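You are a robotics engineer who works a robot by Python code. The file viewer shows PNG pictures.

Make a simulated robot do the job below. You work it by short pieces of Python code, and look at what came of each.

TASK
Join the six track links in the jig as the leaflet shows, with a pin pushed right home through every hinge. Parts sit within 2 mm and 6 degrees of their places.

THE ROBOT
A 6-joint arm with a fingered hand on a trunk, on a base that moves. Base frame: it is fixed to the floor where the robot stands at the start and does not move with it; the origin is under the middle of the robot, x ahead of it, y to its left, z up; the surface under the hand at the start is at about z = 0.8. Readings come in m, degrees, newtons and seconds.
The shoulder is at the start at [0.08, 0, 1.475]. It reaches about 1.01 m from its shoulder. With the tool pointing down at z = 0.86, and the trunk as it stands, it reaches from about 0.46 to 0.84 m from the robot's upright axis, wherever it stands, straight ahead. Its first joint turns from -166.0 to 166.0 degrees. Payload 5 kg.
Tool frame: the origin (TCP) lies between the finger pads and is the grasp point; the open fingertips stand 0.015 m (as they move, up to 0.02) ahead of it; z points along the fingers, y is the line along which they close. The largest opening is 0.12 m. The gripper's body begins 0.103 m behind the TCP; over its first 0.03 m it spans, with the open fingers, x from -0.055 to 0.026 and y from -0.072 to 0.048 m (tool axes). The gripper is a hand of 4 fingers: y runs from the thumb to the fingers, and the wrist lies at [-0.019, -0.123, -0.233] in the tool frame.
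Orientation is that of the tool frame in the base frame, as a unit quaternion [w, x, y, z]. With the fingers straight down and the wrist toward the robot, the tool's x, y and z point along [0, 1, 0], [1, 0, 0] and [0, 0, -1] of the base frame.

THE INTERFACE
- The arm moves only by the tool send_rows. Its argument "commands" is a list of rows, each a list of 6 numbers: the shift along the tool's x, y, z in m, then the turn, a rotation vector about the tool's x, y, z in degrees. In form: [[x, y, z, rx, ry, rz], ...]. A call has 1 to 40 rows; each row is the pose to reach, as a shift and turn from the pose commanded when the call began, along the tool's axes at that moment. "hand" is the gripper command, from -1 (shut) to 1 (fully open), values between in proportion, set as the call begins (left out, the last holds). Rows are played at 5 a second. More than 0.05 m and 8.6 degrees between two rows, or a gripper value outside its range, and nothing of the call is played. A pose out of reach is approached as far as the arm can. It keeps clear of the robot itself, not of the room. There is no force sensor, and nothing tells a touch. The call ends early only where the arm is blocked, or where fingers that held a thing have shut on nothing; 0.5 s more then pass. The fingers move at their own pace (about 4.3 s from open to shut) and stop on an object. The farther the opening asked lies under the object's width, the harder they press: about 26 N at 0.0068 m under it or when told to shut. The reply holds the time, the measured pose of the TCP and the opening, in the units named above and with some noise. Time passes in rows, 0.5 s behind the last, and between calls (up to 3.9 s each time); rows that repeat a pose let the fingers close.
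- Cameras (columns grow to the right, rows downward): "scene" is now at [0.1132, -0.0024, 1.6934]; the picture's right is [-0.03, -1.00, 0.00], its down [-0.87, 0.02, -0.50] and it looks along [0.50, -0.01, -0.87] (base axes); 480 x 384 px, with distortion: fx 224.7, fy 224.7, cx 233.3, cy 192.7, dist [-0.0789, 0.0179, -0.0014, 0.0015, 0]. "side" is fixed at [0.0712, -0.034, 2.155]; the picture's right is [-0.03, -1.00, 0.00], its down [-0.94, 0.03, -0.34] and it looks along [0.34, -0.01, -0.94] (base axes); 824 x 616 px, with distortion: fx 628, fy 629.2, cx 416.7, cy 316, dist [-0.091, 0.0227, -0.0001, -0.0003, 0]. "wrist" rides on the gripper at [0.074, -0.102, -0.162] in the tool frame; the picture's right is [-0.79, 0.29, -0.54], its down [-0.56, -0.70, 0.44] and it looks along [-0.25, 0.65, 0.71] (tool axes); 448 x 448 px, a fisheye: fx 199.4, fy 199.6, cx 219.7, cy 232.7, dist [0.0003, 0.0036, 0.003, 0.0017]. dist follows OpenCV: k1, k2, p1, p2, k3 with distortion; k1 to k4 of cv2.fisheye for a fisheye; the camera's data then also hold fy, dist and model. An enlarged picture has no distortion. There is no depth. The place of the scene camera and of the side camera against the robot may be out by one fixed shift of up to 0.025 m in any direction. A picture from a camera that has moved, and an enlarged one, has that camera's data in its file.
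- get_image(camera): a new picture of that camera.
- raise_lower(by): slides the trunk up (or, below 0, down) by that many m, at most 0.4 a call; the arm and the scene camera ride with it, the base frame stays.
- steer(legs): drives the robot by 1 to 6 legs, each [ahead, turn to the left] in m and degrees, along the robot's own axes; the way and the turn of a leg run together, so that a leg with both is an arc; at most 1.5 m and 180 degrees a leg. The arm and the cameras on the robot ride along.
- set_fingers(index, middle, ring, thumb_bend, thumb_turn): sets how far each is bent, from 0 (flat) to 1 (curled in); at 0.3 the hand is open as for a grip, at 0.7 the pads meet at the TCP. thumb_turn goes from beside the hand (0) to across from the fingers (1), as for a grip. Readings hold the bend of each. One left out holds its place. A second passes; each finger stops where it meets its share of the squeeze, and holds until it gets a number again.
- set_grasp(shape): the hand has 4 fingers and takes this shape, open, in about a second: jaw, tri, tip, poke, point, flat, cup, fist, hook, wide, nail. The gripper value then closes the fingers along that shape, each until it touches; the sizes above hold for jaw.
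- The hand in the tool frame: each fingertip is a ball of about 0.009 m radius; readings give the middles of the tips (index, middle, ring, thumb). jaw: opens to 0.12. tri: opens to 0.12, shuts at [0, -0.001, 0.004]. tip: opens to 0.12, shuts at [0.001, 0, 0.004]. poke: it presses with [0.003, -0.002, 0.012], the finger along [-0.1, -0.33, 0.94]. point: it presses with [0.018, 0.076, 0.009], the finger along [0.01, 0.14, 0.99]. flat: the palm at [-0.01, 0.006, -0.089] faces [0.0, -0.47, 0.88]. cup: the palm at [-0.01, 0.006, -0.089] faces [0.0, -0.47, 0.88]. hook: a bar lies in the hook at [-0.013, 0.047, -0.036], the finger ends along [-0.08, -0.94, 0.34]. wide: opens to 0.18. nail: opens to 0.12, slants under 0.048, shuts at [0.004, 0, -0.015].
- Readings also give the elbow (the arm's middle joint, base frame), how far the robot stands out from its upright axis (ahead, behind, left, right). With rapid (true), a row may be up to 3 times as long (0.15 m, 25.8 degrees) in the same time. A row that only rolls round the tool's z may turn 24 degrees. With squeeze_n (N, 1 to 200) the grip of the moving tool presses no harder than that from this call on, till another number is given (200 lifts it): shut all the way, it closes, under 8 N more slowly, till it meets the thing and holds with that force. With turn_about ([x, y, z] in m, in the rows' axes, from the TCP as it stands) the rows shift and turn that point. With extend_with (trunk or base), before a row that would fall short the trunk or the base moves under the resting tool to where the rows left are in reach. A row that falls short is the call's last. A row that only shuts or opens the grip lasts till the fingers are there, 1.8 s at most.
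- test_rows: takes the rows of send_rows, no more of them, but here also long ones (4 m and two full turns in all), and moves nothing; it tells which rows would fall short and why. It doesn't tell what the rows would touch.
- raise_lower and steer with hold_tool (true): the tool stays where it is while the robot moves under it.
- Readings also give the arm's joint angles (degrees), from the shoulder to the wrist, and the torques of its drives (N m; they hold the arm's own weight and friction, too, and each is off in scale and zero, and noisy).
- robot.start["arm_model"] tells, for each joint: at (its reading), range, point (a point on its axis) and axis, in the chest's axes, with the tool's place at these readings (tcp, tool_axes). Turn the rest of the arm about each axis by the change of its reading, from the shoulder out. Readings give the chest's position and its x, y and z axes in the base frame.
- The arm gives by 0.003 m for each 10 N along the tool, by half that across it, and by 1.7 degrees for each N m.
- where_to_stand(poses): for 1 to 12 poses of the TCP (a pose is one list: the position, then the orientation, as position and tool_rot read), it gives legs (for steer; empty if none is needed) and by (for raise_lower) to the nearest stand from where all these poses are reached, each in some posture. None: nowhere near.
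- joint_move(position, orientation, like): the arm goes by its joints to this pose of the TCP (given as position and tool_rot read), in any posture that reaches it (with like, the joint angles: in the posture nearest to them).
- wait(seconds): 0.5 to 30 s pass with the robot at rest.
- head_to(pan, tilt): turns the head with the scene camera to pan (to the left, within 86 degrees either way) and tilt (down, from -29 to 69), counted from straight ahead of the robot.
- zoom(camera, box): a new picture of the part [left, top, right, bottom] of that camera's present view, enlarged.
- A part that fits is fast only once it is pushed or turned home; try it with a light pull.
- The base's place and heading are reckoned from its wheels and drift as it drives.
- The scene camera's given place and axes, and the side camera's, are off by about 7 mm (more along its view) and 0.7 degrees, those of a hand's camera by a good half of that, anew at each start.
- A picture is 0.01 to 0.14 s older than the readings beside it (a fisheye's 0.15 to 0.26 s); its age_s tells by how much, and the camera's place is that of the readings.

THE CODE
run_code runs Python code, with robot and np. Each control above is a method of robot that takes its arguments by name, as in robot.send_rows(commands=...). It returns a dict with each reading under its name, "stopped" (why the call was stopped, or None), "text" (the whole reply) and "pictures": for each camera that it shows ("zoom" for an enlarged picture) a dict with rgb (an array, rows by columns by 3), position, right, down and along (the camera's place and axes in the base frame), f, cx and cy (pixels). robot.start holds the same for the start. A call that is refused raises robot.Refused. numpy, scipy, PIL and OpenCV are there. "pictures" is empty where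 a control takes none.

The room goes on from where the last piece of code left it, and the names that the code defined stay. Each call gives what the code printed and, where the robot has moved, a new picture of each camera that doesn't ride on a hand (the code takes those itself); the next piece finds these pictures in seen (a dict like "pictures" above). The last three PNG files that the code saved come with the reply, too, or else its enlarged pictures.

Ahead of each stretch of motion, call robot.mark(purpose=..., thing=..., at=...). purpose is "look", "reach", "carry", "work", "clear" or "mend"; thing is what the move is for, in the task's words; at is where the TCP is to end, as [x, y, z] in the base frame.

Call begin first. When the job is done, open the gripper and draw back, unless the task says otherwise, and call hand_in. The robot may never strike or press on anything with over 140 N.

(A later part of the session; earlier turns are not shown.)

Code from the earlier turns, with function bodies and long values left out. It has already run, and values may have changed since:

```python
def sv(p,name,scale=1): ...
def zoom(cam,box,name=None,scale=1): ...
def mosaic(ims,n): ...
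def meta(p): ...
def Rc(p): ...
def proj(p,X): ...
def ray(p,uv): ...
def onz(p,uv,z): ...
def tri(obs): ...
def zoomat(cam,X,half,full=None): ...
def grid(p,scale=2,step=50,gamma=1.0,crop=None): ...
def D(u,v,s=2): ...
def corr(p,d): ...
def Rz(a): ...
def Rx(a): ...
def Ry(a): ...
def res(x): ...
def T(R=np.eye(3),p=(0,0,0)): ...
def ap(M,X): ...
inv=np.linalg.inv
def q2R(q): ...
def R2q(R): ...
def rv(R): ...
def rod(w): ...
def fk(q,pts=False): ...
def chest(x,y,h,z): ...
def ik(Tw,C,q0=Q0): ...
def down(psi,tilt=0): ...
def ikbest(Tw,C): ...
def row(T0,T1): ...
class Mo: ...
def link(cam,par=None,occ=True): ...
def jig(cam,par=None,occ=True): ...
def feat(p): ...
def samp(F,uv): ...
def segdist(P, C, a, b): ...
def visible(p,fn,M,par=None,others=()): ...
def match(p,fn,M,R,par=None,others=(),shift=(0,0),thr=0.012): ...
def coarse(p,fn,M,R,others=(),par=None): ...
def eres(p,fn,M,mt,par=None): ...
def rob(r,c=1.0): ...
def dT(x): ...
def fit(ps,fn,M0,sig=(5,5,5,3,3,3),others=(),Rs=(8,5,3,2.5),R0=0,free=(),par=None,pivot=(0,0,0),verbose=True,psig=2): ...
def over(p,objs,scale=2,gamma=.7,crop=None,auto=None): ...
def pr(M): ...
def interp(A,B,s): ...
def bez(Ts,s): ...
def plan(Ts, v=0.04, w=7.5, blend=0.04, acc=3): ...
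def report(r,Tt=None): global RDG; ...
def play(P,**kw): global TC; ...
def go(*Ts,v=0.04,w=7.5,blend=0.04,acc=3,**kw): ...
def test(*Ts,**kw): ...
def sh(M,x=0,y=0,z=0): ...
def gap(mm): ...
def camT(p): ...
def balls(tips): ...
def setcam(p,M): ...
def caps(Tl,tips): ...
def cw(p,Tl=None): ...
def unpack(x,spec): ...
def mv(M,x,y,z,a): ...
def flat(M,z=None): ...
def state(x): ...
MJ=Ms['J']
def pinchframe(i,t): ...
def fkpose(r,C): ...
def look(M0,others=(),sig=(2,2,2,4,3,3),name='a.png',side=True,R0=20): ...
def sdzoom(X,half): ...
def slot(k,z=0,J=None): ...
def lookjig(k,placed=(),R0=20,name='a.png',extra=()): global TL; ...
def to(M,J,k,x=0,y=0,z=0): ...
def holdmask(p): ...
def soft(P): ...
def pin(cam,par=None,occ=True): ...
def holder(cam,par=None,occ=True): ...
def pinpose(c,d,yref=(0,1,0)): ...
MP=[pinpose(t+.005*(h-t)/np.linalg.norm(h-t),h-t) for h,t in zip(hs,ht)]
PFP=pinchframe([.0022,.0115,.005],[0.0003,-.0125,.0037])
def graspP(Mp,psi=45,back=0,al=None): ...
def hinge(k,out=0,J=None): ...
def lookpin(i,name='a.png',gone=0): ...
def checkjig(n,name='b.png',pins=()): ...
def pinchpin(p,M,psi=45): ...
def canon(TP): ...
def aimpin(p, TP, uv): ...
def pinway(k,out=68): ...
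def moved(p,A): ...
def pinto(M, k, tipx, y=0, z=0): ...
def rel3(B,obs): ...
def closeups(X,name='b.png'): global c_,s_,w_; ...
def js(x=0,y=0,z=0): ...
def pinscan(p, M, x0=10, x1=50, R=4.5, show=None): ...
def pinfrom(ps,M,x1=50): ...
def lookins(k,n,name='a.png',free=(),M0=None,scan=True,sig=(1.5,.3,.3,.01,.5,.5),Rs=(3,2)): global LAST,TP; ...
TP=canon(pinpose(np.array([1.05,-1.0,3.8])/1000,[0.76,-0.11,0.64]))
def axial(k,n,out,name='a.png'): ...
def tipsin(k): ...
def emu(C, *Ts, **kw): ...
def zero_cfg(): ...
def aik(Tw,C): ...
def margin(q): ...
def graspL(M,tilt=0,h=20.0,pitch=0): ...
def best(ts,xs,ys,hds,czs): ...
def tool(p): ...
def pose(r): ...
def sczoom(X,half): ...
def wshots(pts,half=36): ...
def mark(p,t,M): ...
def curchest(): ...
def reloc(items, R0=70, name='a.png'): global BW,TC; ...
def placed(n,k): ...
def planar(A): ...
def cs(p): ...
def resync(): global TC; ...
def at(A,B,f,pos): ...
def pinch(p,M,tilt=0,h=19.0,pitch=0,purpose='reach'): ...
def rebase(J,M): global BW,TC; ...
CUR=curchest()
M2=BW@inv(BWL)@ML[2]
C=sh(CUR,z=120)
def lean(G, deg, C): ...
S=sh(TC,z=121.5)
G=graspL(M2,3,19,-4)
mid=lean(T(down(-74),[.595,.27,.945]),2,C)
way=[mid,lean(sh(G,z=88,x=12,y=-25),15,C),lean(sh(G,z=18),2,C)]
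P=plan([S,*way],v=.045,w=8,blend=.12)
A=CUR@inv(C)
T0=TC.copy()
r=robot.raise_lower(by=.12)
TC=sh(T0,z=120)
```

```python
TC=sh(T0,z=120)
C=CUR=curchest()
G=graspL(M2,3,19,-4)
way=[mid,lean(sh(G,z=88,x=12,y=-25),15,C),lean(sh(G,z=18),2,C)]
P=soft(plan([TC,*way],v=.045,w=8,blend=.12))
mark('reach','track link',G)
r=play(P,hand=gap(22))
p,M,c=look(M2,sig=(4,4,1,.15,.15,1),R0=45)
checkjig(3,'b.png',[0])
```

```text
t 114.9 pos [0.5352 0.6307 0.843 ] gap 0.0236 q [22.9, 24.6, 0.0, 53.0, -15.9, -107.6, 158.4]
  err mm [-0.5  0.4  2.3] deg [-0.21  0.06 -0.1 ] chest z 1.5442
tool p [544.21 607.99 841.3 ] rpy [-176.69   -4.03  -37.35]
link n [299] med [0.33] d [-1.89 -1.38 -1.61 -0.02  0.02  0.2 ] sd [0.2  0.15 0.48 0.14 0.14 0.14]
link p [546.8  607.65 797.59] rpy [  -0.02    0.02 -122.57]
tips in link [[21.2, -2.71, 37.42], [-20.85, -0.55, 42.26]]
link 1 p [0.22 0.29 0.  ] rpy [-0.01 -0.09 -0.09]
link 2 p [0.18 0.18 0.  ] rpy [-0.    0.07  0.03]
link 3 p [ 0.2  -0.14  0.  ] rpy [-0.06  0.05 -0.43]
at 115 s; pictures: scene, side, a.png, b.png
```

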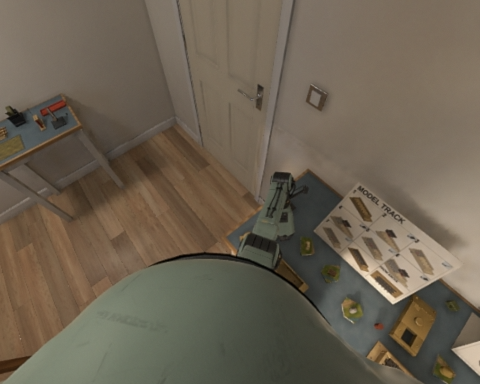

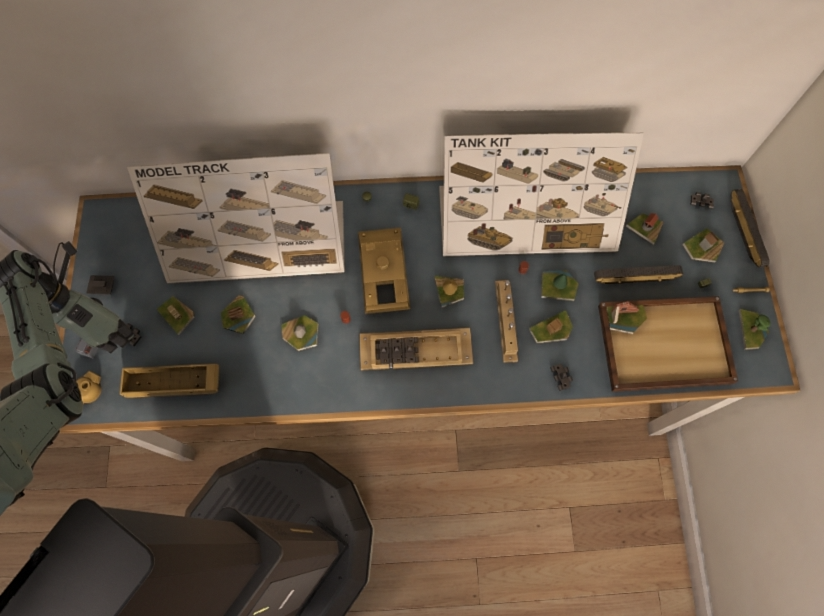

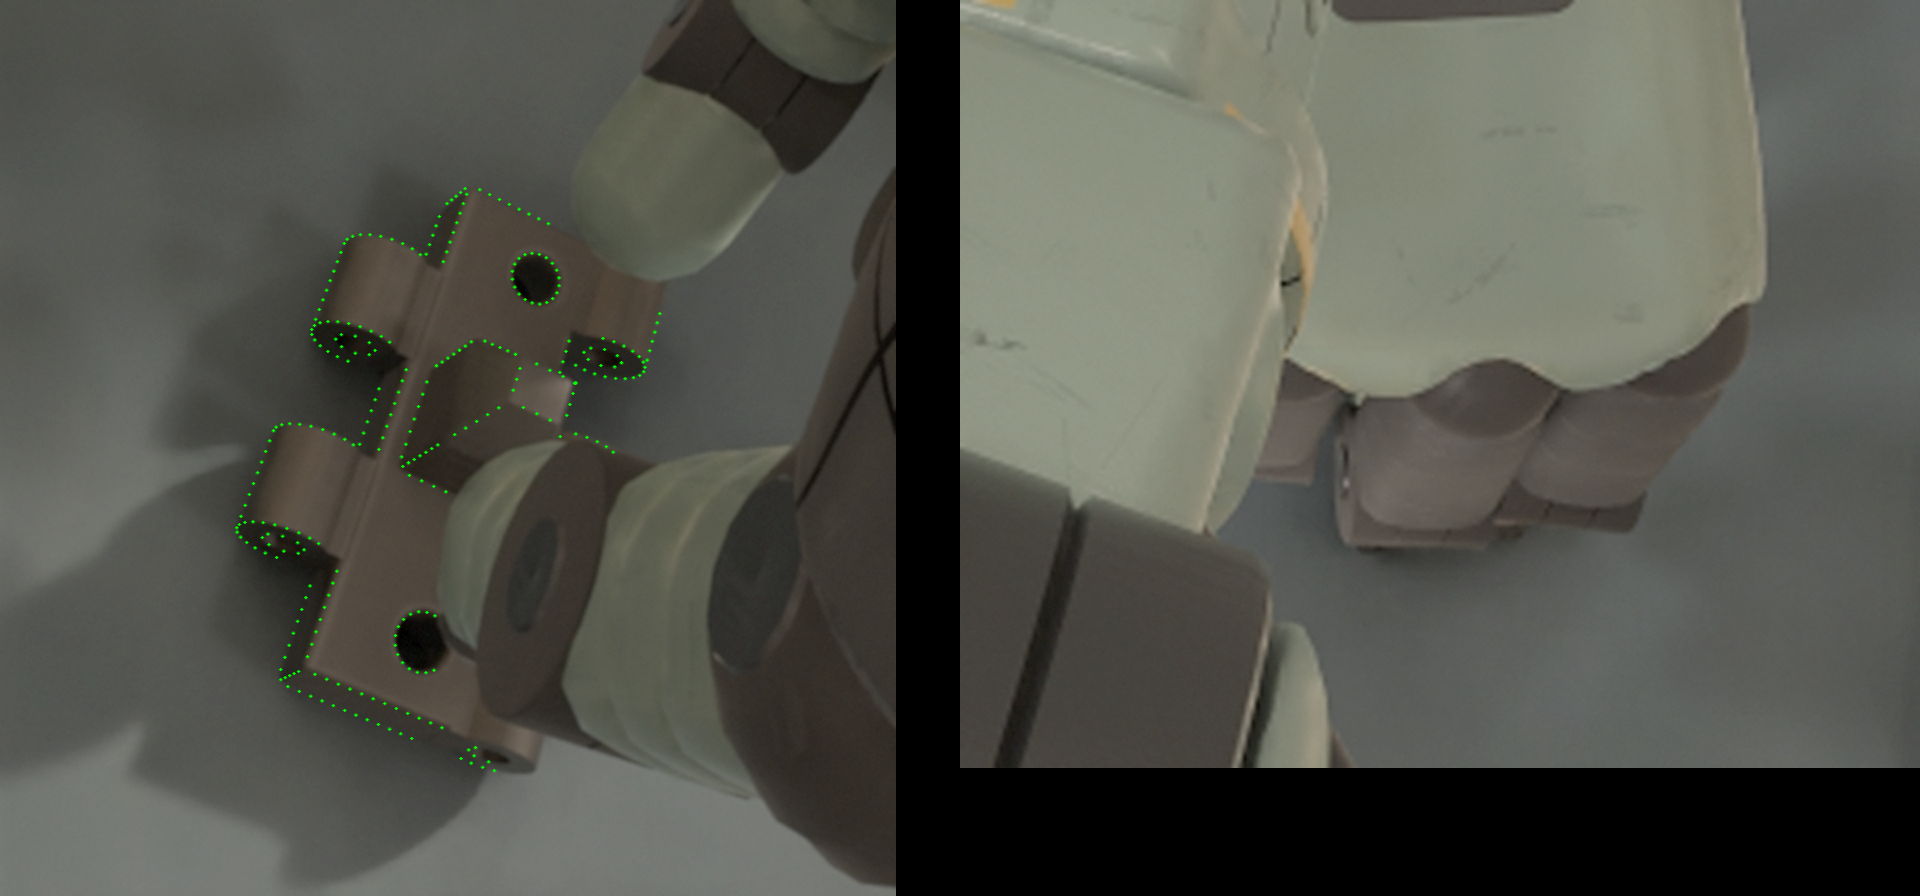

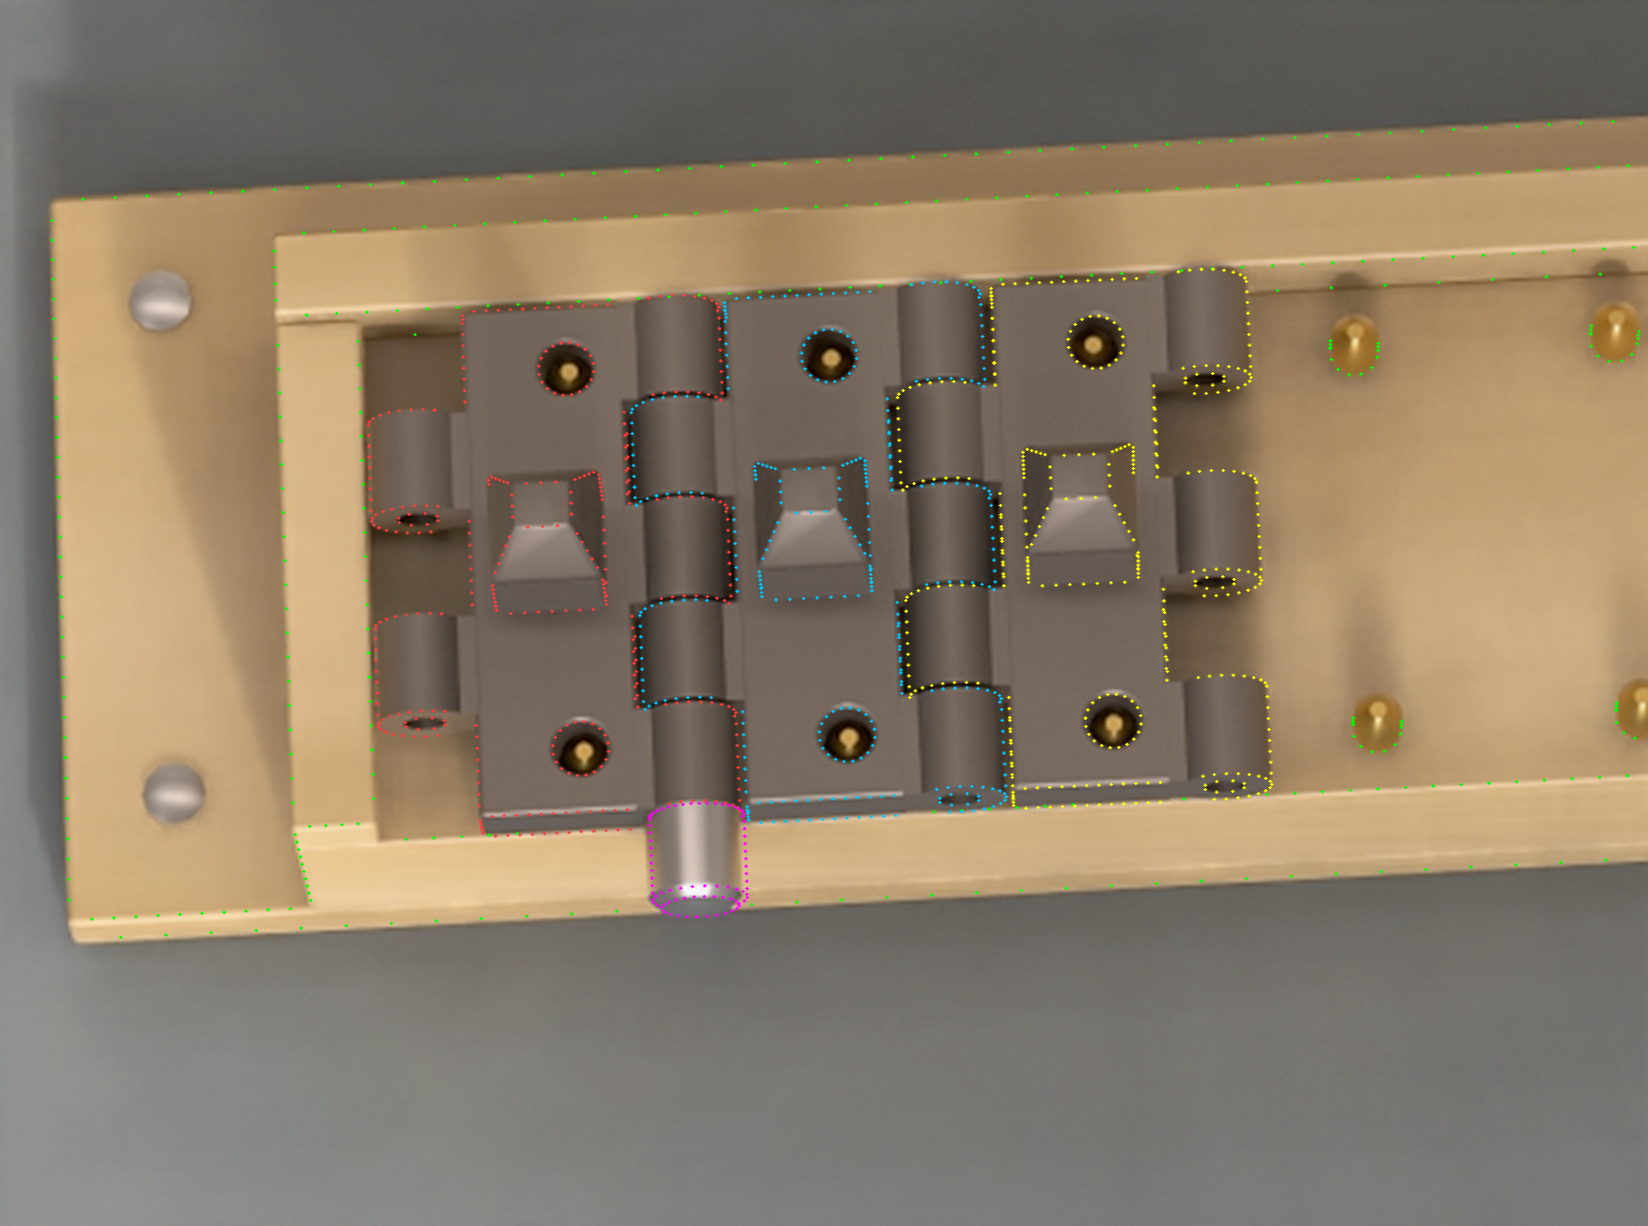

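```python
G=graspL(M,3,19.0,-3.5)@inv(p['Tl'])@TC; print(aik(G,C))
mark('reach','track link',G)
P=[interp(TC,sh(G,z=8),.4),interp(TC,sh(G,z=8),.9),sh(G,z=5),sh(G,z=2.5),sh(G,z=.7),G]
r=play(P,hand=gap(13.5)); print(r['fingertips'],r['joint torques'])
p,M,c=look(M,sig=(2,2,1,.3,.3,2))
```

```text
[  23.2504   29.3973    0.       40.326   -15.5905 -101.9925  159.2069]
t 116.5 pos [0.5371 0.6325 0.8236] gap 0.0155 q [23.2, 29.0, 0.0, 41.7, -15.4, -102.7, 159.1]
  err mm [-0.2  1.7  3. ] deg [ 0.33 -0.13 -0.16] chest z 1.5447
[[0.002, 0.0117, 0.0043], [-0.0109, -0.0041, -0.0647], [-0.0332, -0.008, -0.0741], [0.0008, -0.0138, 0.002]] [-0.41, 18.8, 1.05, 7.09, -0.27, -0.67, 0.0]
tool p [546.54 607.58 820.83] rpy [-178.3    -2.72  -36.97]
link n [193] med [0.29] d [-0.5   2.92 -0.05 -0.02  0.04  0.28] sd [0.25 0.19 0.54 0.28 0.26 0.19]
link p [549.53 606.51 797.54] rpy [  -0.04    0.07 -122.3 ]
tips in link [[12.38, -1.84, 18.75], [-13.07, -1.11, 21.72]]
at 116 s; pictures: scene, side, a.png
```

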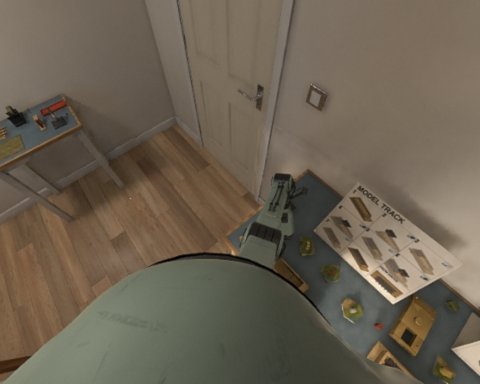

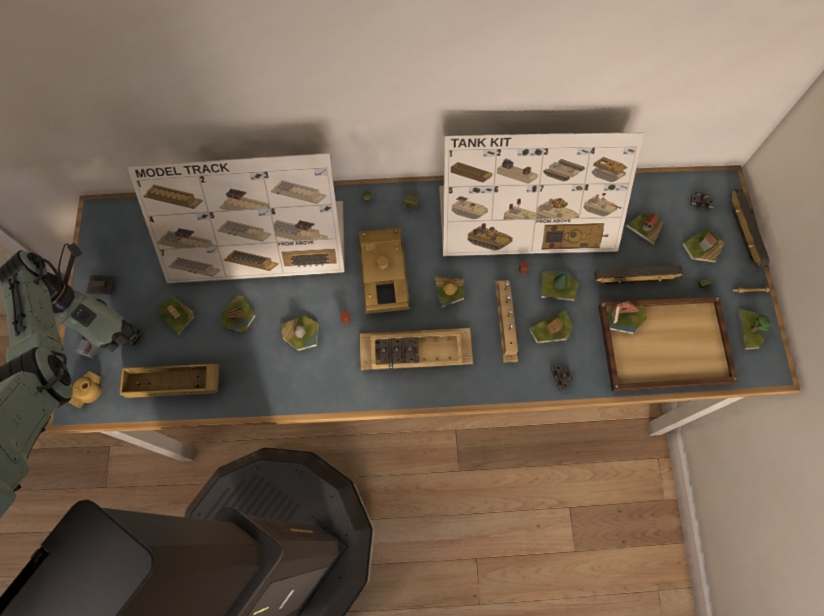

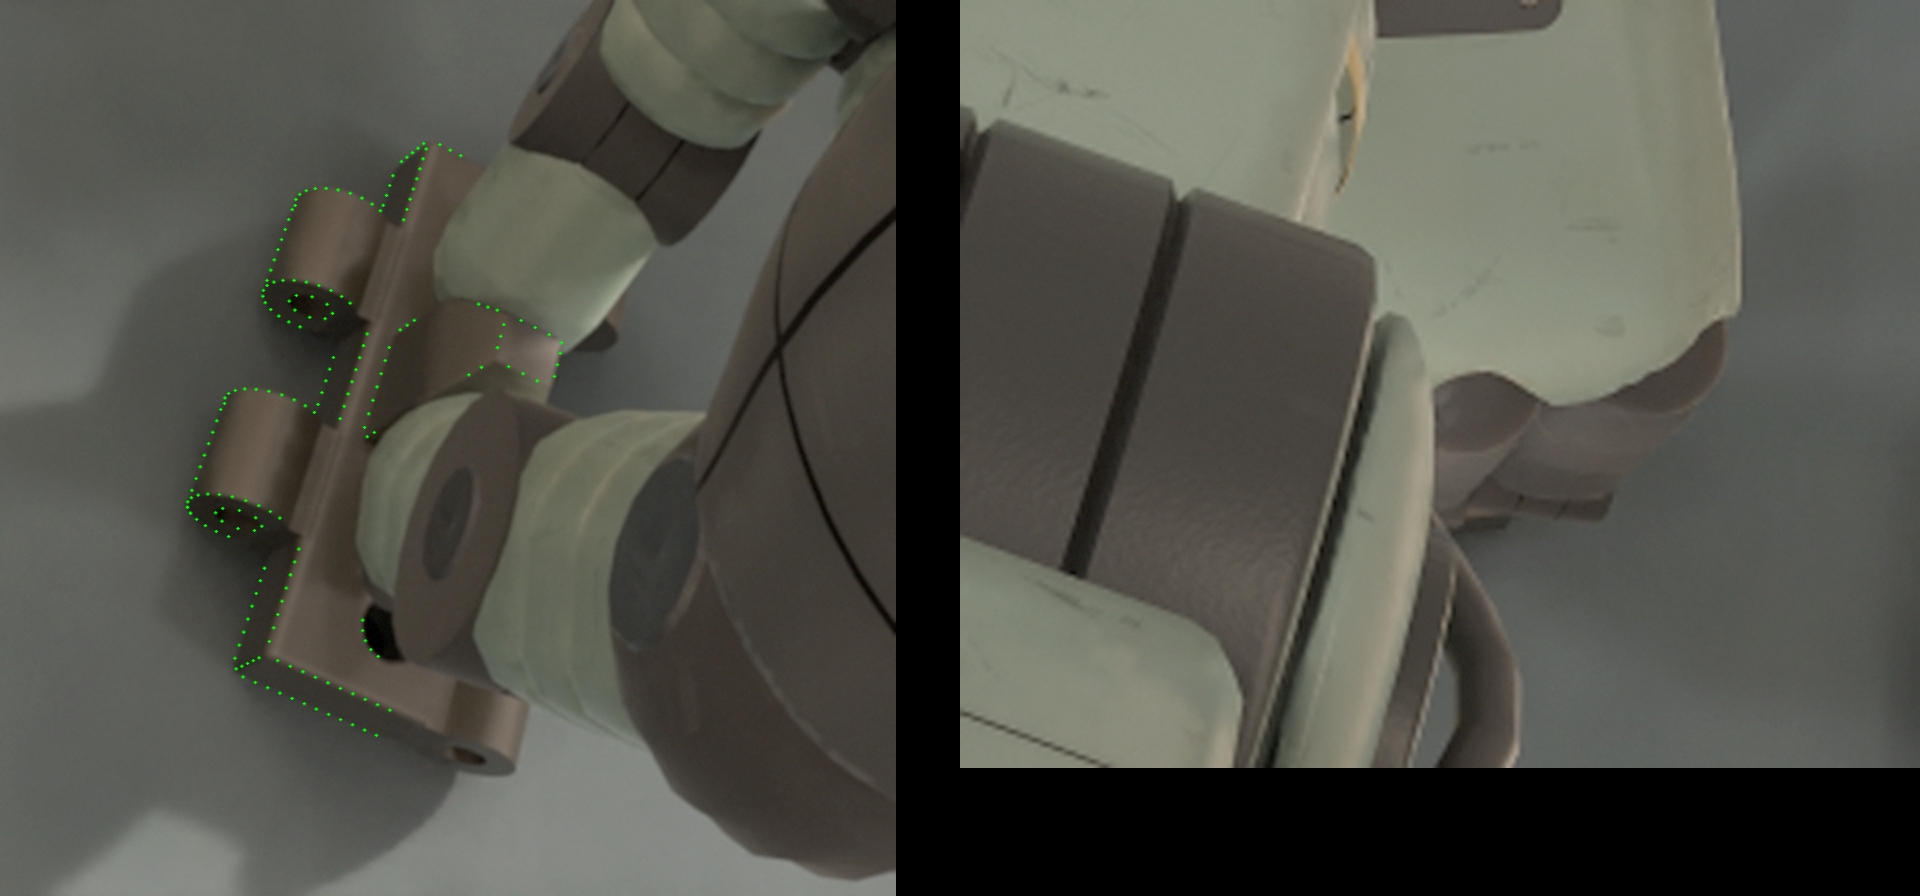

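```python
G=graspL(M,2.5,19.0,-1.5)@inv(p['Tl'])@TC; print(aik(G,C),pr(inv(TC)@G))
G=interp(TC,G,.8)
r=play([G]); 
p,M,c=look(M,sig=(2,2,1,.3,.3,2),name='b.png')
tp=ap(inv(M)@p['Tl'],p['tips'])[[0,3]]*1000
if tp[:,2].max()<21.3:
    r=play([G],hand=-1,squeeze_n=12); print(r['fingertips'],r['bend'],r['joint torques'])
    p,M,c=look(M); TL=inv(p['Tl'])@M
```

```text
[  22.9965   33.4208    0.       32.0841  -16.1746 -100.2311  159.9558] p [ 1.86 -1.22 -0.14] rpy [-2.42 -0.22 -0.43]
t 117.2 pos [0.539  0.6314 0.8232] gap 0.0133 q [22.8, 32.3, 0.0, 34.8, -16.2, -101.4, 159.7]
  err mm [-0.1  0.7  2.4] deg [-0.05 -0.06  0.14] chest z 1.5453
tool p [549.61 608.03 821.91] rpy [179.25  -2.72 -36.3 ]
link n [193] med [0.34] d [-1.61  1.6   0.86  0.02 -0.09  0.11] sd [0.27 0.2  0.56 0.28 0.26 0.19]
link p [551.73 606.99 798.41] rpy [  -0.02   -0.02 -122.19]
tips in link [[12.14, -1.01, 19.45], [-14.06, -1.28, 20.42]]
t 118.1 pos [0.5387 0.6314 0.823 ] gap 0.0130 q [22.8, 32.3, 0.0, 34.8, -16.1, -101.3, 159.7]
  err mm [-0.4  0.7  2.2] deg [ 0.05 -0.1   0.14] chest z 1.5454
[[0.0036, 0.0106, 0.0036], [-0.0115, -0.0025, -0.0695], [-0.0331, -0.0053, -0.0765], [0.0004, -0.0138, 0.0031]] [0.69, 1.0, 1.0, 0.66, 1.0] [0.19, 20.92, 1.16, 6.92, -0.58, -1.15, 0.07]
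tool p [549.3  608.08 821.58] rpy [179.33  -2.72 -36.33]
link n [189] med [0.26] d [-0.23  0.28  0.89 -0.42  0.16  0.67] sd [0.29 0.27 0.65 0.68 0.46 0.2 ]
link p [552.01 607.14 799.3 ] rpy [  -0.44    0.15 -121.52]
tips in link [[11.48, -0.09, 19.01], [-13.1, -1.24, 19.0]]
at 118 s; pictures: scene, side, b.png, a.png
```

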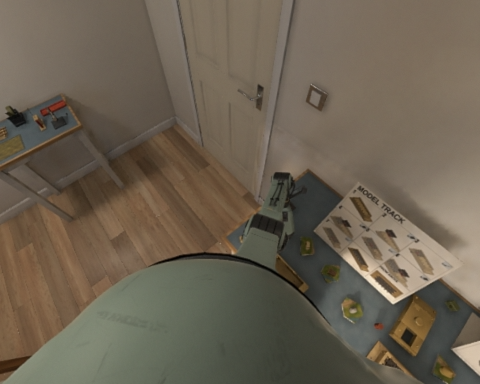

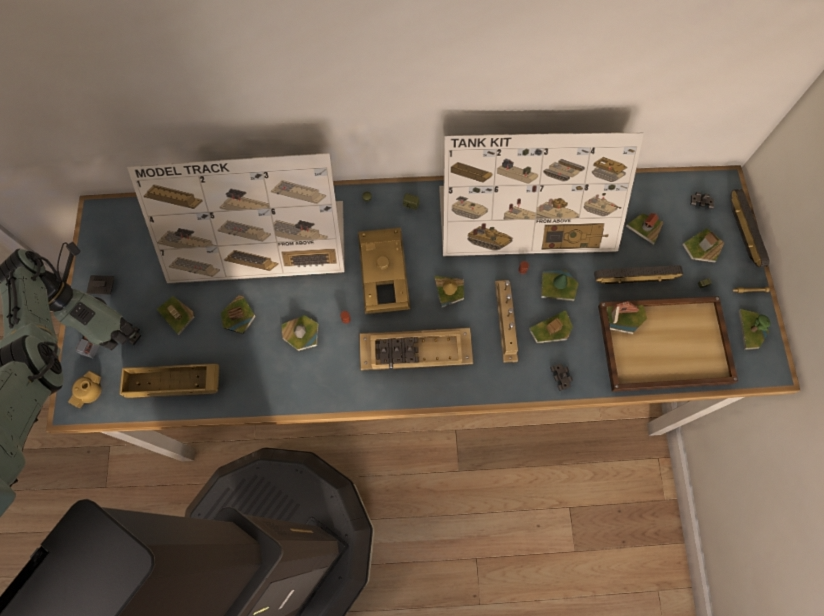

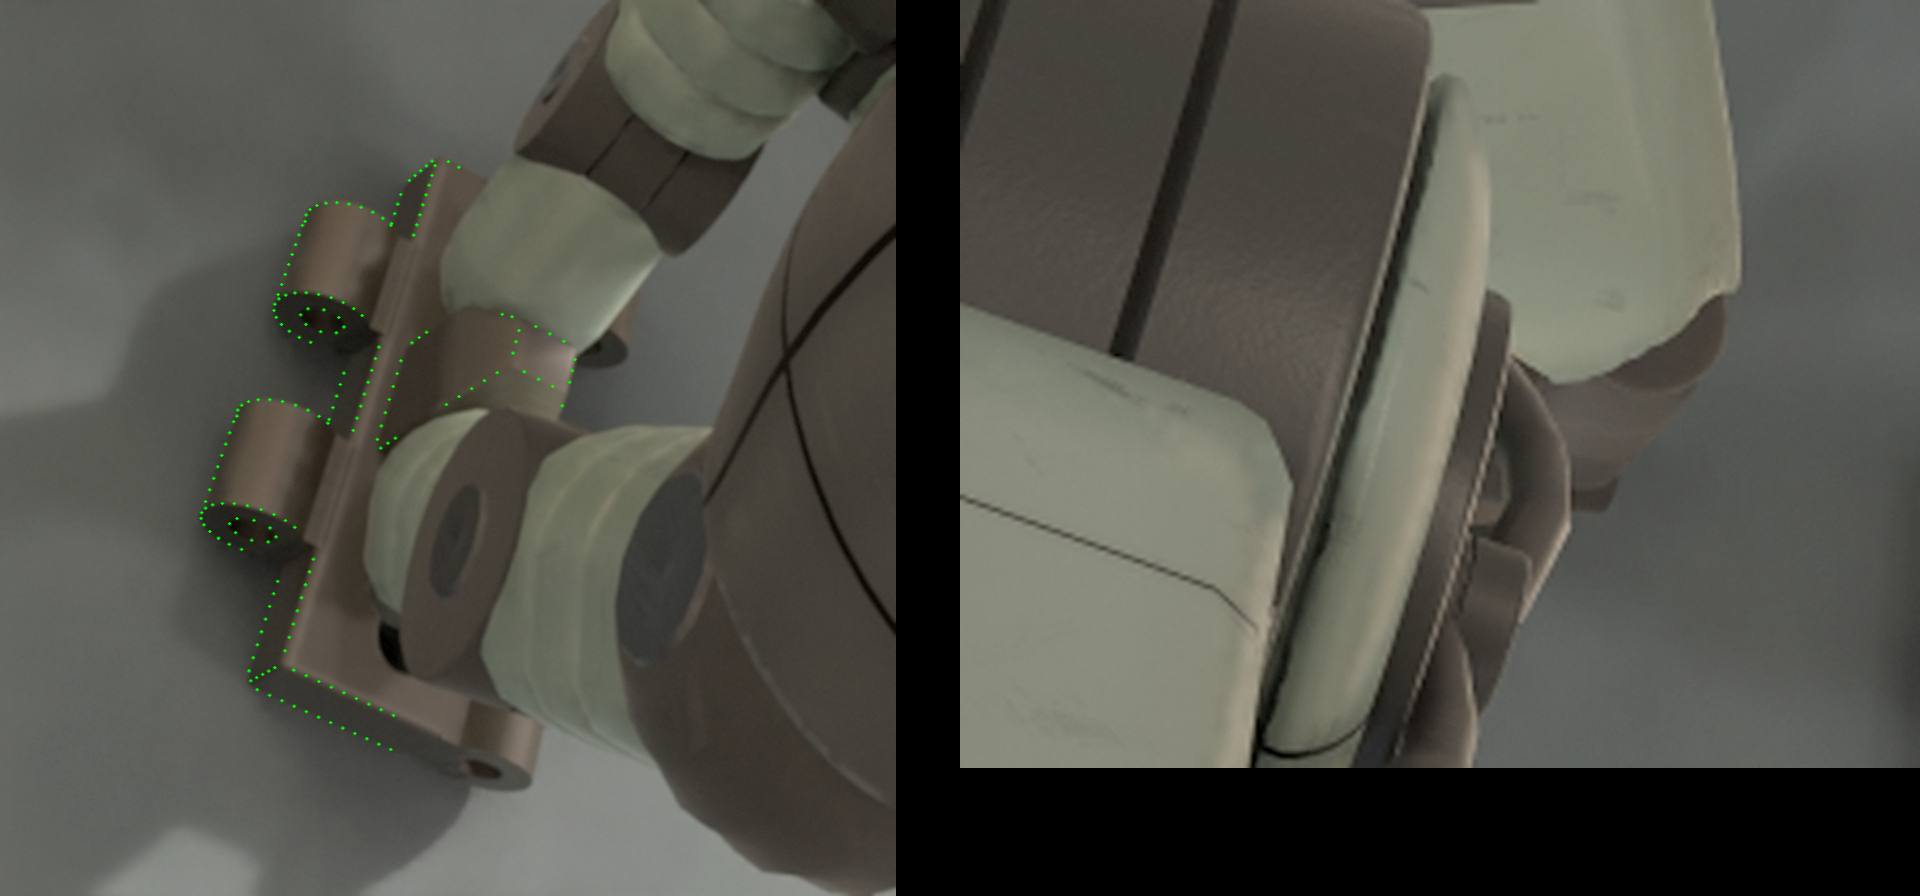

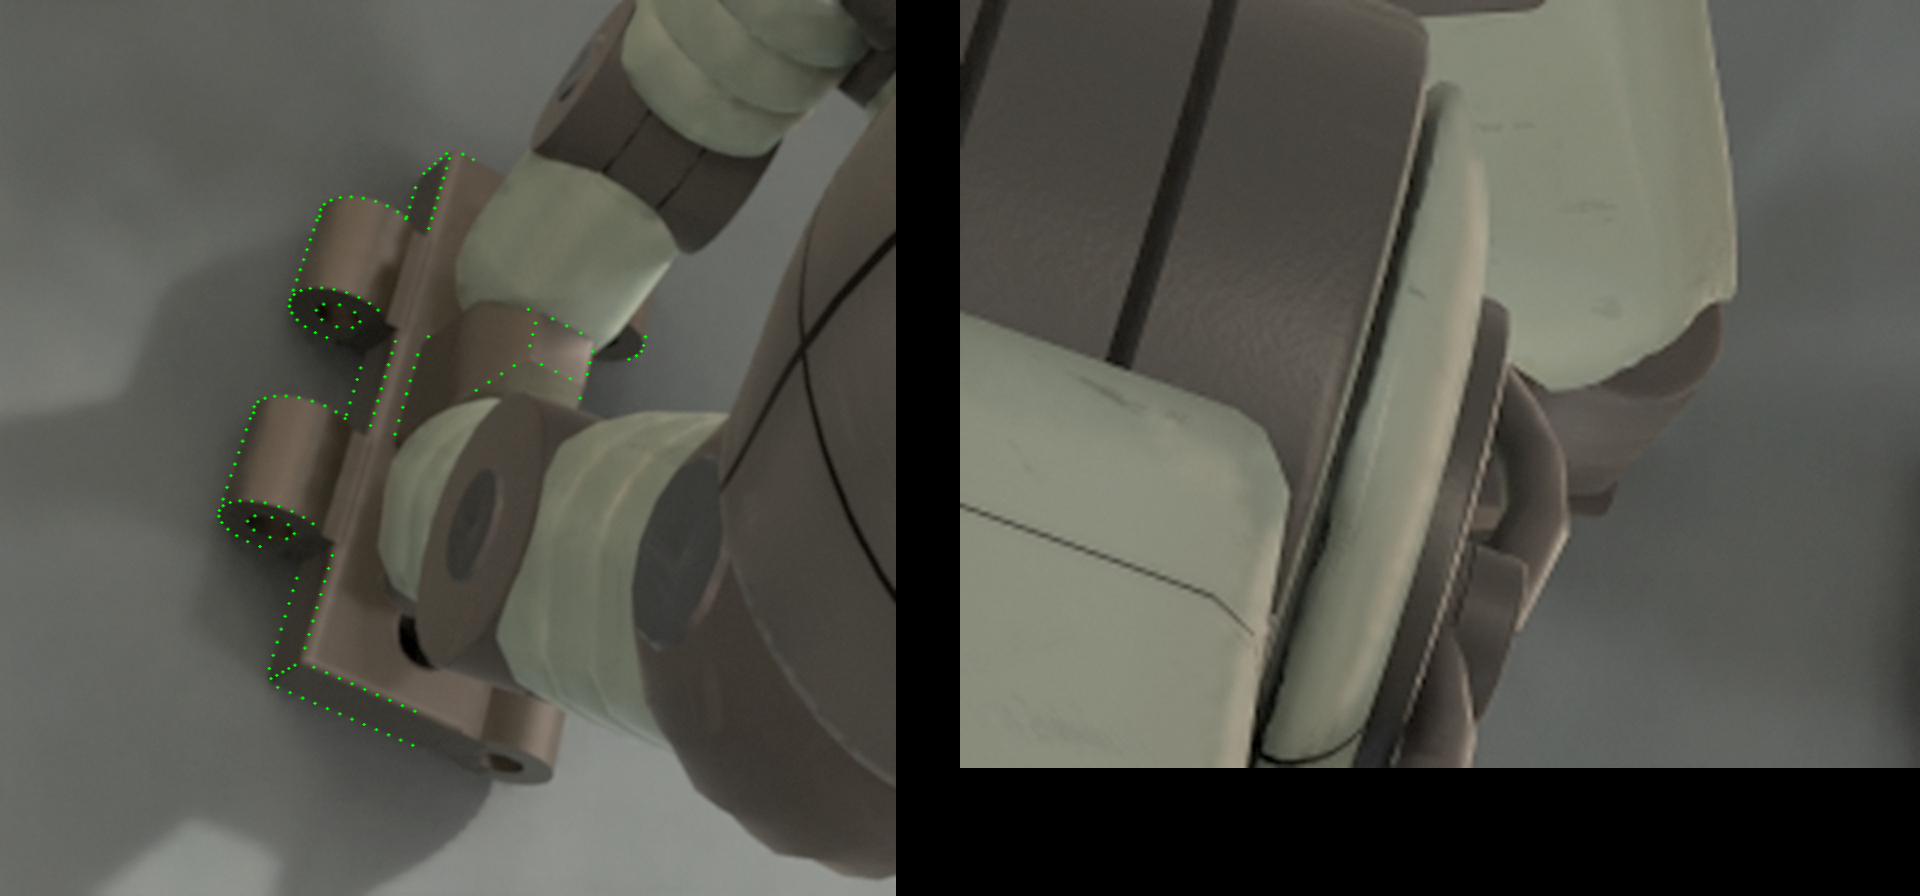

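```python
print(pr(TP))
```

```text
p [ 2.42 -1.94  2.39] rpy [-174.99  -43.8    -8.54]
at 118 s; pictures: none, as the robot has not moved
```

```python
CUR=curchest()
d_=np.array([.75,-.11,.645]); TP0=pinpose(np.array([1,-1,3.8])/1000,d_/np.linalg.norm(d_),-PFP[:3,1])
def emu2(C,P,n=4,verbose=True):
    A=CUR@inv(C); q0=np.array(RDG['joint angles']); q1=aik(P[0],C)
    if q1 is None: return 'start out of reach'
    pre=[CUR@fk(q0+(q1-q0)*f) for f in np.linspace(0,1,n+1)[1:-1]]
    R=pre+[A@p for p in P]; assert len(R)<=40
    r=robot.test_rows(commands=[row(TC,p) for p in R]); t=r['text'].split('\n')[0][:130]
    return f'(lead {n-1}, n {len(P)}) '+t
def pinseq(i,k):
    Gp=graspP(MP[i]); U=sh(Gp,z=48); I=hinge(k,68)@inv(TP0); m1=interp(U,I,.35); m1[:3,3]=[min(U[0,3]-.07,.47),.7*U[1,3]+.3*I[1,3],.945]; m2=interp(U,I,.93); m2[:3,3]=I[:3,3]+[-.012,-.008,.035]
    return [sh(graspP(MP[i],back=35),z=35),Gp,U,interp(U,m1,.5),m1,interp(m1,m2,.33),interp(m1,m2,.66),m2,I,hinge(k,30)@inv(TP0),hinge(k,0)@inv(TP0)]
hd=53.55; u=np.array([np.cos(np.radians(hd)),np.sin(np.radians(hd))])
for d in (.42,.47,.53):
  for h in (hd,0,-50):
    for z in (1.545,1.45):
        xy=CUR[:2,3]-d*u; C=chest(*xy,h,z)
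        ms=[[round(margin(aik(p,C))) for p in pinseq(i,i)] for i in (1,2)]
        print(d,h,z,xy.round(3),'slot',round(margin(aik(slot(3)@inv(TL),C))),ms)
```

```text
0.42 53.55 1.545 [-0.169  0.045] slot 19 [[16, -99, 9, 20, 10, 3, -1, -3, 2, 7, 12], [11, -99, -99, 18, 13, 5, 1, -2, 2, 8, 12]]
0.42 53.55 1.45 [-0.169  0.045] slot 23 [[24, 17, 22, 18, 9, 1, -3, -5, -2, 4, 8], [23, 11, 18, 22, 12, 4, -2, -5, -2, 4, 8]]
0.42 0 1.545 [-0.169  0.045] slot 17 [[16, 13, 21, 10, 1, -4, -7, -6, -2, 3, 8], [21, 7, 16, 14, 4, -2, -6, -7, -3, 3, 7]]
0.42 0 1.45 [-0.169  0.045] slot 16 [[15, 19, 18, 9, 0, -6, -9, -9, -5, 0, 4], [20, 22, 24, 13, 3, -4, -8, -9, -6, -1, 4]]
0.42 -50 1.545 [-0.169  0.045] slot 19 [[15, 14, 19, 9, 2, -2, -2, 0, 4, 10, 14], [21, 8, 17, 14, 4, 0, -2, -2, 3, 9, 13]]
0.42 -50 1.45 [-0.169  0.045] slot 17 [[14, 18, 17, 8, 1, -4, -4, -3, 1, 6, 10], [19, 23, 23, 12, 4, -2, -4, -4, 0, 5, 9]]
0.47 53.55 1.545 [-0.199  0.005] slot 16 [[16, -99, 9, 20, 11, 5, 2, 2, 6, 12, 17], [10, -99, -99, 17, 14, 7, 3, 2, 6, 12, 17]]
0.47 53.55 1.45 [-0.199  0.005] slot 26 [[24, 17, 22, 18, 9, 3, 0, -1, 3, 8, 13], [23, 11, 18, 22, 12, 5, 1, -1, 3, 8, 12]]
0.47 0 1.545 [-0.199  0.005] slot 20 [[17, 13, 20, 11, 3, -1, -2, -1, 3, 9, 14], [21, 5, 16, 15, 5, 0, -2, -2, 2, 8, 13]]
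0.47 0 1.45 [-0.199  0.005] slot 18 [[15, 20, 19, 9, 2, -3, -4, -3, 0, 5, 9], [20, 22, 24, 14, 5, -1, -4, -4, -1, 4, 9]]
0.47 -50 1.545 [-0.199  0.005] slot 21 [[17, 13, 20, 12, 5, 2, 3, 6, 11, 17, 14], [20, 5, 15, 16, 7, 4, 3, 4, 9, 15, 15]]
0.47 -50 1.45 [-0.199  0.005] slot 21 [[15, 19, 19, 10, 4, 1, 1, 3, 7, 12, 16], [21, 22, 24, 14, 6, 2, 1, 2, 5, 11, 15]]
0.53 53.55 1.545 [-0.234 -0.044] slot 12 [[15, -99, 8, 19, 13, 9, 8, 8, 13, 16, 11], [8, -99, -99, 15, 16, 11, 8, 7, 12, 16, 12]]
0.53 53.55 1.45 [-0.234 -0.044] slot 24 [[25, 16, 22, 19, 12, 7, 5, 5, 9, 14, 19], [22, 9, 16, 24, 15, 9, 6, 5, 8, 14, 19]]
0.53 0 1.545 [-0.234 -0.044] slot 19 [[18, 10, 19, 13, 6, 3, 4, 6, 11, 17, 14], [19, 0, 13, 18, 9, 5, 4, 5, 10, 16, 15]]
0.53 0 1.45 [-0.234 -0.044] slot 22 [[17, 21, 21, 12, 5, 2, 2, 4, 7, 12, 17], [22, 20, 25, 16, 8, 3, 2, 2, 6, 11, 15]]
0.53 -50 1.545 [-0.234 -0.044] slot 15 [[20, 9, 18, 15, 9, 8, 11, 14, 14, 10, 0], [17, -99, 12, 20, 12, 9, 10, 12, 17, 12, 5]]
0.53 -50 1.45 [-0.234 -0.044] slot 26 [[18, 22, 22, 14, 8, 6, 8, 11, 15, 20, 20], [24, 19, 24, 18, 10, 7, 8, 9, 13, 18, 22]]
at 118 s; pictures: none, as the robot has not moved
```

```python
for d,z in ((.5,1.46),(.53,1.46),(.47,1.46)):
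    xy=CUR[:2,3]-d*u; C=chest(*xy,hd,z)
    for i in (1,2):
        print(d,z,i,emu2(C,[sh(slot(3)@inv(TL),z=50)]+pinseq(i,i),n=5))
C=CUR
U1=lean(sh(TC,z=25),3,C); U2=lean(sh(TC,z=100,x=-10,y=-25),15,C); U2=T(Rz(15)@U2[:3,:3],U2[:3,3])
P=[sh(TC,z=1.5),sh(TC,z=5)]+plan([sh(TC,z=5),U1,U2],v=.025,blend=.03,acc=2)
print([round(margin(aik(p,C))) for p in P]); print([round(p[2,3]*1000) for p in P])
print(robot.test_rows(commands=[row(TC,p) for p in P])['text'].split('\n')[0])
```

```text
0.5 1.46 1 (lead 4, n 12) every row is in reach
0.5 1.46 2 (lead 4, n 12) every row is in reach
0.53 1.46 1 (lead 4, n 12) every row is in reach
0.53 1.46 2 (lead 4, n 12) every row is in reach
0.47 1.46 1 (lead 4, n 12) every row is in reach
0.47 1.46 2 (lead 4, n 12) every row is in reach
[7, 8, 9, 4, 3, 2, 3]
[822, 826, 838, 862, 886, 909, 921]
every row is in reach
at 118 s; pictures: scene, side
```

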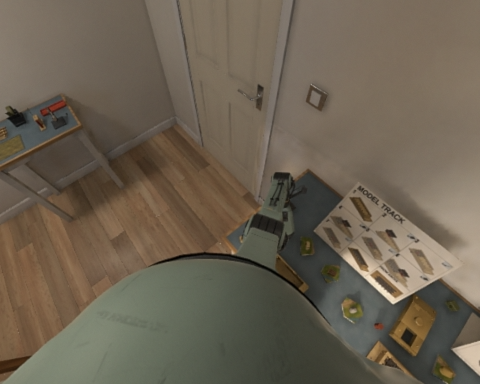

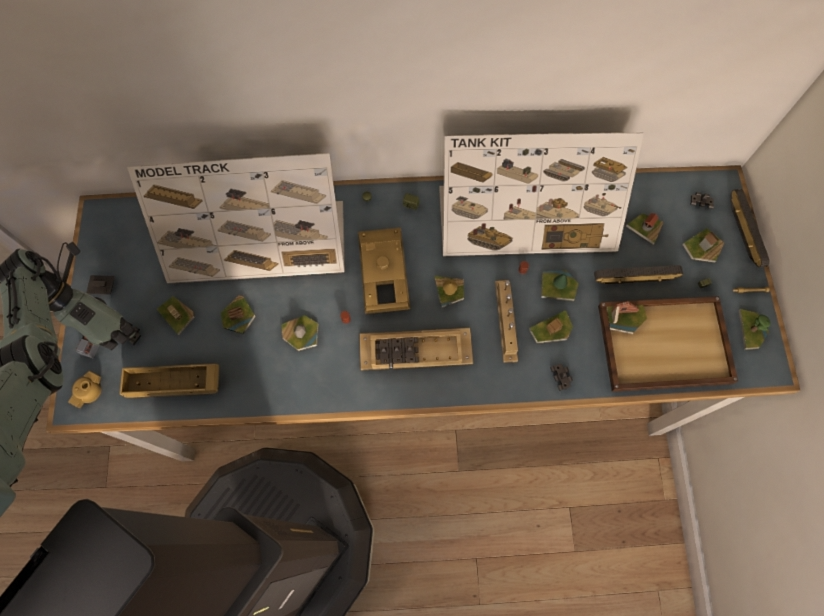

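```python
C=CUR
U1=lean(sh(TC,z=25),3,C); U2=lean(sh(TC,z=92,x=10,y=-28),17,C); U2=T(Rz(6)@U2[:3,:3],U2[:3,3])
E=sh(slot(3,102)@inv(TL),y=-3)
P=[sh(TC,z=1.5),sh(TC,z=5),lean(sh(TC,z=12),1,C)]+plan([lean(sh(TC,z=12),1,C),U2,mid,E],v=.04,w=7.5,blend=.12,acc=3); P=soft(P)
print(len(P),[round(margin(aik(p,C))) for p in P]); print([round(p[2,3]*1000) for p in P])
t=robot.test_rows(commands=[row(TC,p) for p in P])['text'].split('\n')[0]; print(t)
assert t.startswith('every')
mark('carry','track link',slot(3)@inv(TL))
r=play(P); print(r['fingertips'])
assert r['fingertips'][0][1]-r['fingertips'][3][1]>.022
V,F=wshots([ap(TC@TL,[0,0,.004]),ap(slot(2),[0,0,0])],[40,45]); Q=[holdmask(cw(v)) for v in V]
M=fit(Q[0],link,Q[0]['Tl']@TL,(1,1,1,4,2,2),R0=20,pivot=(0,0,19))
J=fit(Q[1],jig,MJ,(3,3,2,.2,.2,.3),others=placed(3,1)+[(link,M)],R0=30)
print('link in slot',pr(inv(slot(3,0,J))@M))
sv(mosaic([over(Q[0],[(link,M)],2),over(Q[1],[(jig,J)],1.8)],2),'a.png')
```

```text
25 [7, 8, 10, 8, 5, 4, 5, 7, 9, 8, 7, 6, 5, 5, 4, 4, 5, 7, 11, 15, 21, 26, 22, 20, 19]
[822, 826, 833, 844, 868, 897, 912, 920, 926, 930, 934, 938, 941, 944, 946, 948, 950, 951, 952, 954, 955, 956, 957, 957, 957]
every row is in reach
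t 123.6 pos [ 0.4916 -0.05    0.9579] gap 0.0111 q [120.8, 32.2, 0.0, 58.7, 35.8, -77.6, -66.4]
  err mm [0.1 0.1 0.4] deg [ 0.17 -0.07  0.  ] chest z 1.5454
[[0.003, 0.0116, 0.0043], [-0.0106, -0.0032, -0.069], [-0.0331, -0.0053, -0.0765], [0.0004, -0.0138, 0.0031]]
link n [247] med [0.29] d [ 0.11  0.49 -0.53  0.82 -0.14 -1.91] sd [0.19 0.17 0.41 0.44 0.36 0.17]
jig n [254] med [0.13] d [-0.02 -0.52 -0.24  0.    0.02 -0.07] sd [0.14 0.09 0.38 0.18 0.14 0.1 ]
link in slot p [  0.43  -1.4  100.84] rpy [ 1.1  -0.24 -1.88]
at 124 s; pictures: scene, side, a.png
```

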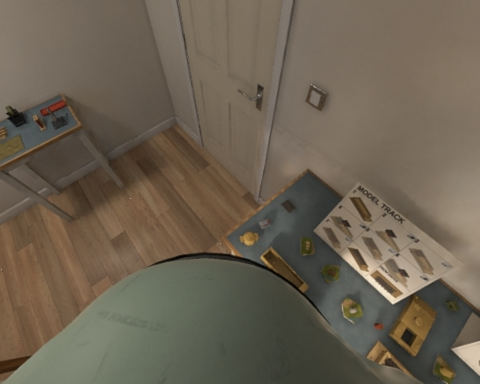

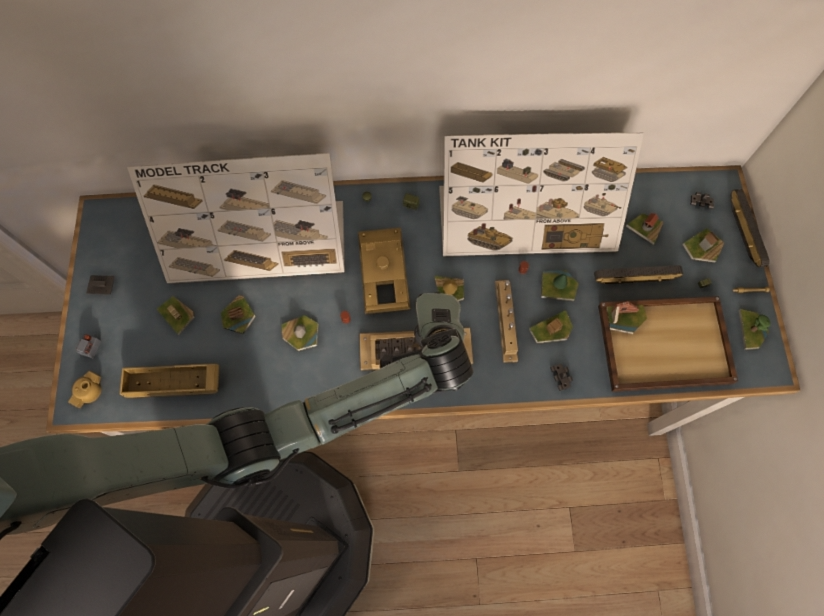

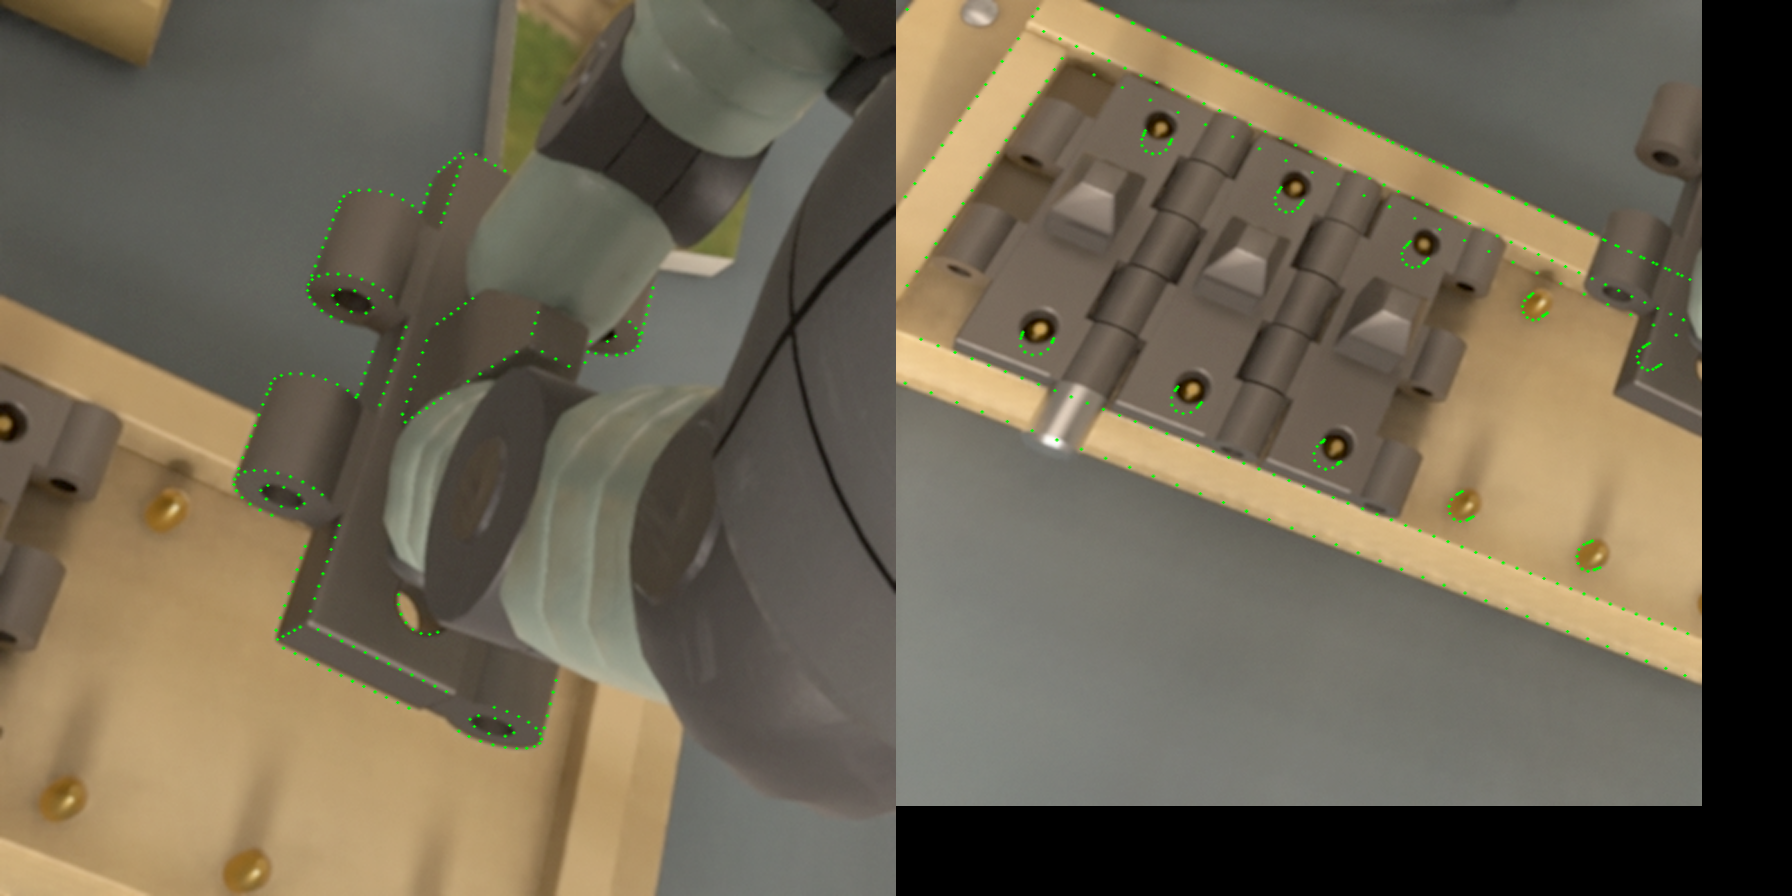

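```python
TL=inv(Q[0]['Tl'])@M
T0=TC.copy(); r=robot.raise_lower(by=-.084); report(r); TC=sh(T0,z=-84)
P,M,J=lookjig(3,[0,1,2],extra=[(pin,hinge(0))],R0=30)
```

```text
t 125.2 pos [ 0.4913 -0.0496  0.8736] gap 0.0111 q [120.8, 32.1, 0.0, 58.9, 35.7, -77.6, -66.3]
tool p [485.06 -71.19 873.03] rpy [179.17  -3.37  86.53]
link n [248] med [0.34] d [-0.15  0.08  0.24 -0.14 -0.02 -0.12] sd [0.19 0.17 0.41 0.44 0.38 0.17]
jig n [103, 98, 114] med [0.29, 0.23, 0.43] d [-0.36  1.45  0.69  0.    0.12  0.01] sd [0.12 0.18 0.28 0.16 0.14 0.08]
tips in link [[12.52, -0.87, 18.56], [-12.99, -2.27, 19.35]]
jig p [483.33 -51.47 833.91] rpy [0.   0.12 1.44]
link in slot p [ 0.7  -1.92 16.58] rpy [ 0.88 -0.32 -2.14]
link n [268, 314] med [0.38, 0.45] d [ 0.22 -0.13 -0.04  0.01 -0.04 -0.5 ] sd [0.08 0.06 0.14 0.23 0.17 0.13]
neighbour in slot p [ 0.22 -0.13 -0.04] rpy [ 0.01 -0.04 -0.5 ]
at 125 s; pictures: scene, side, a.png
```

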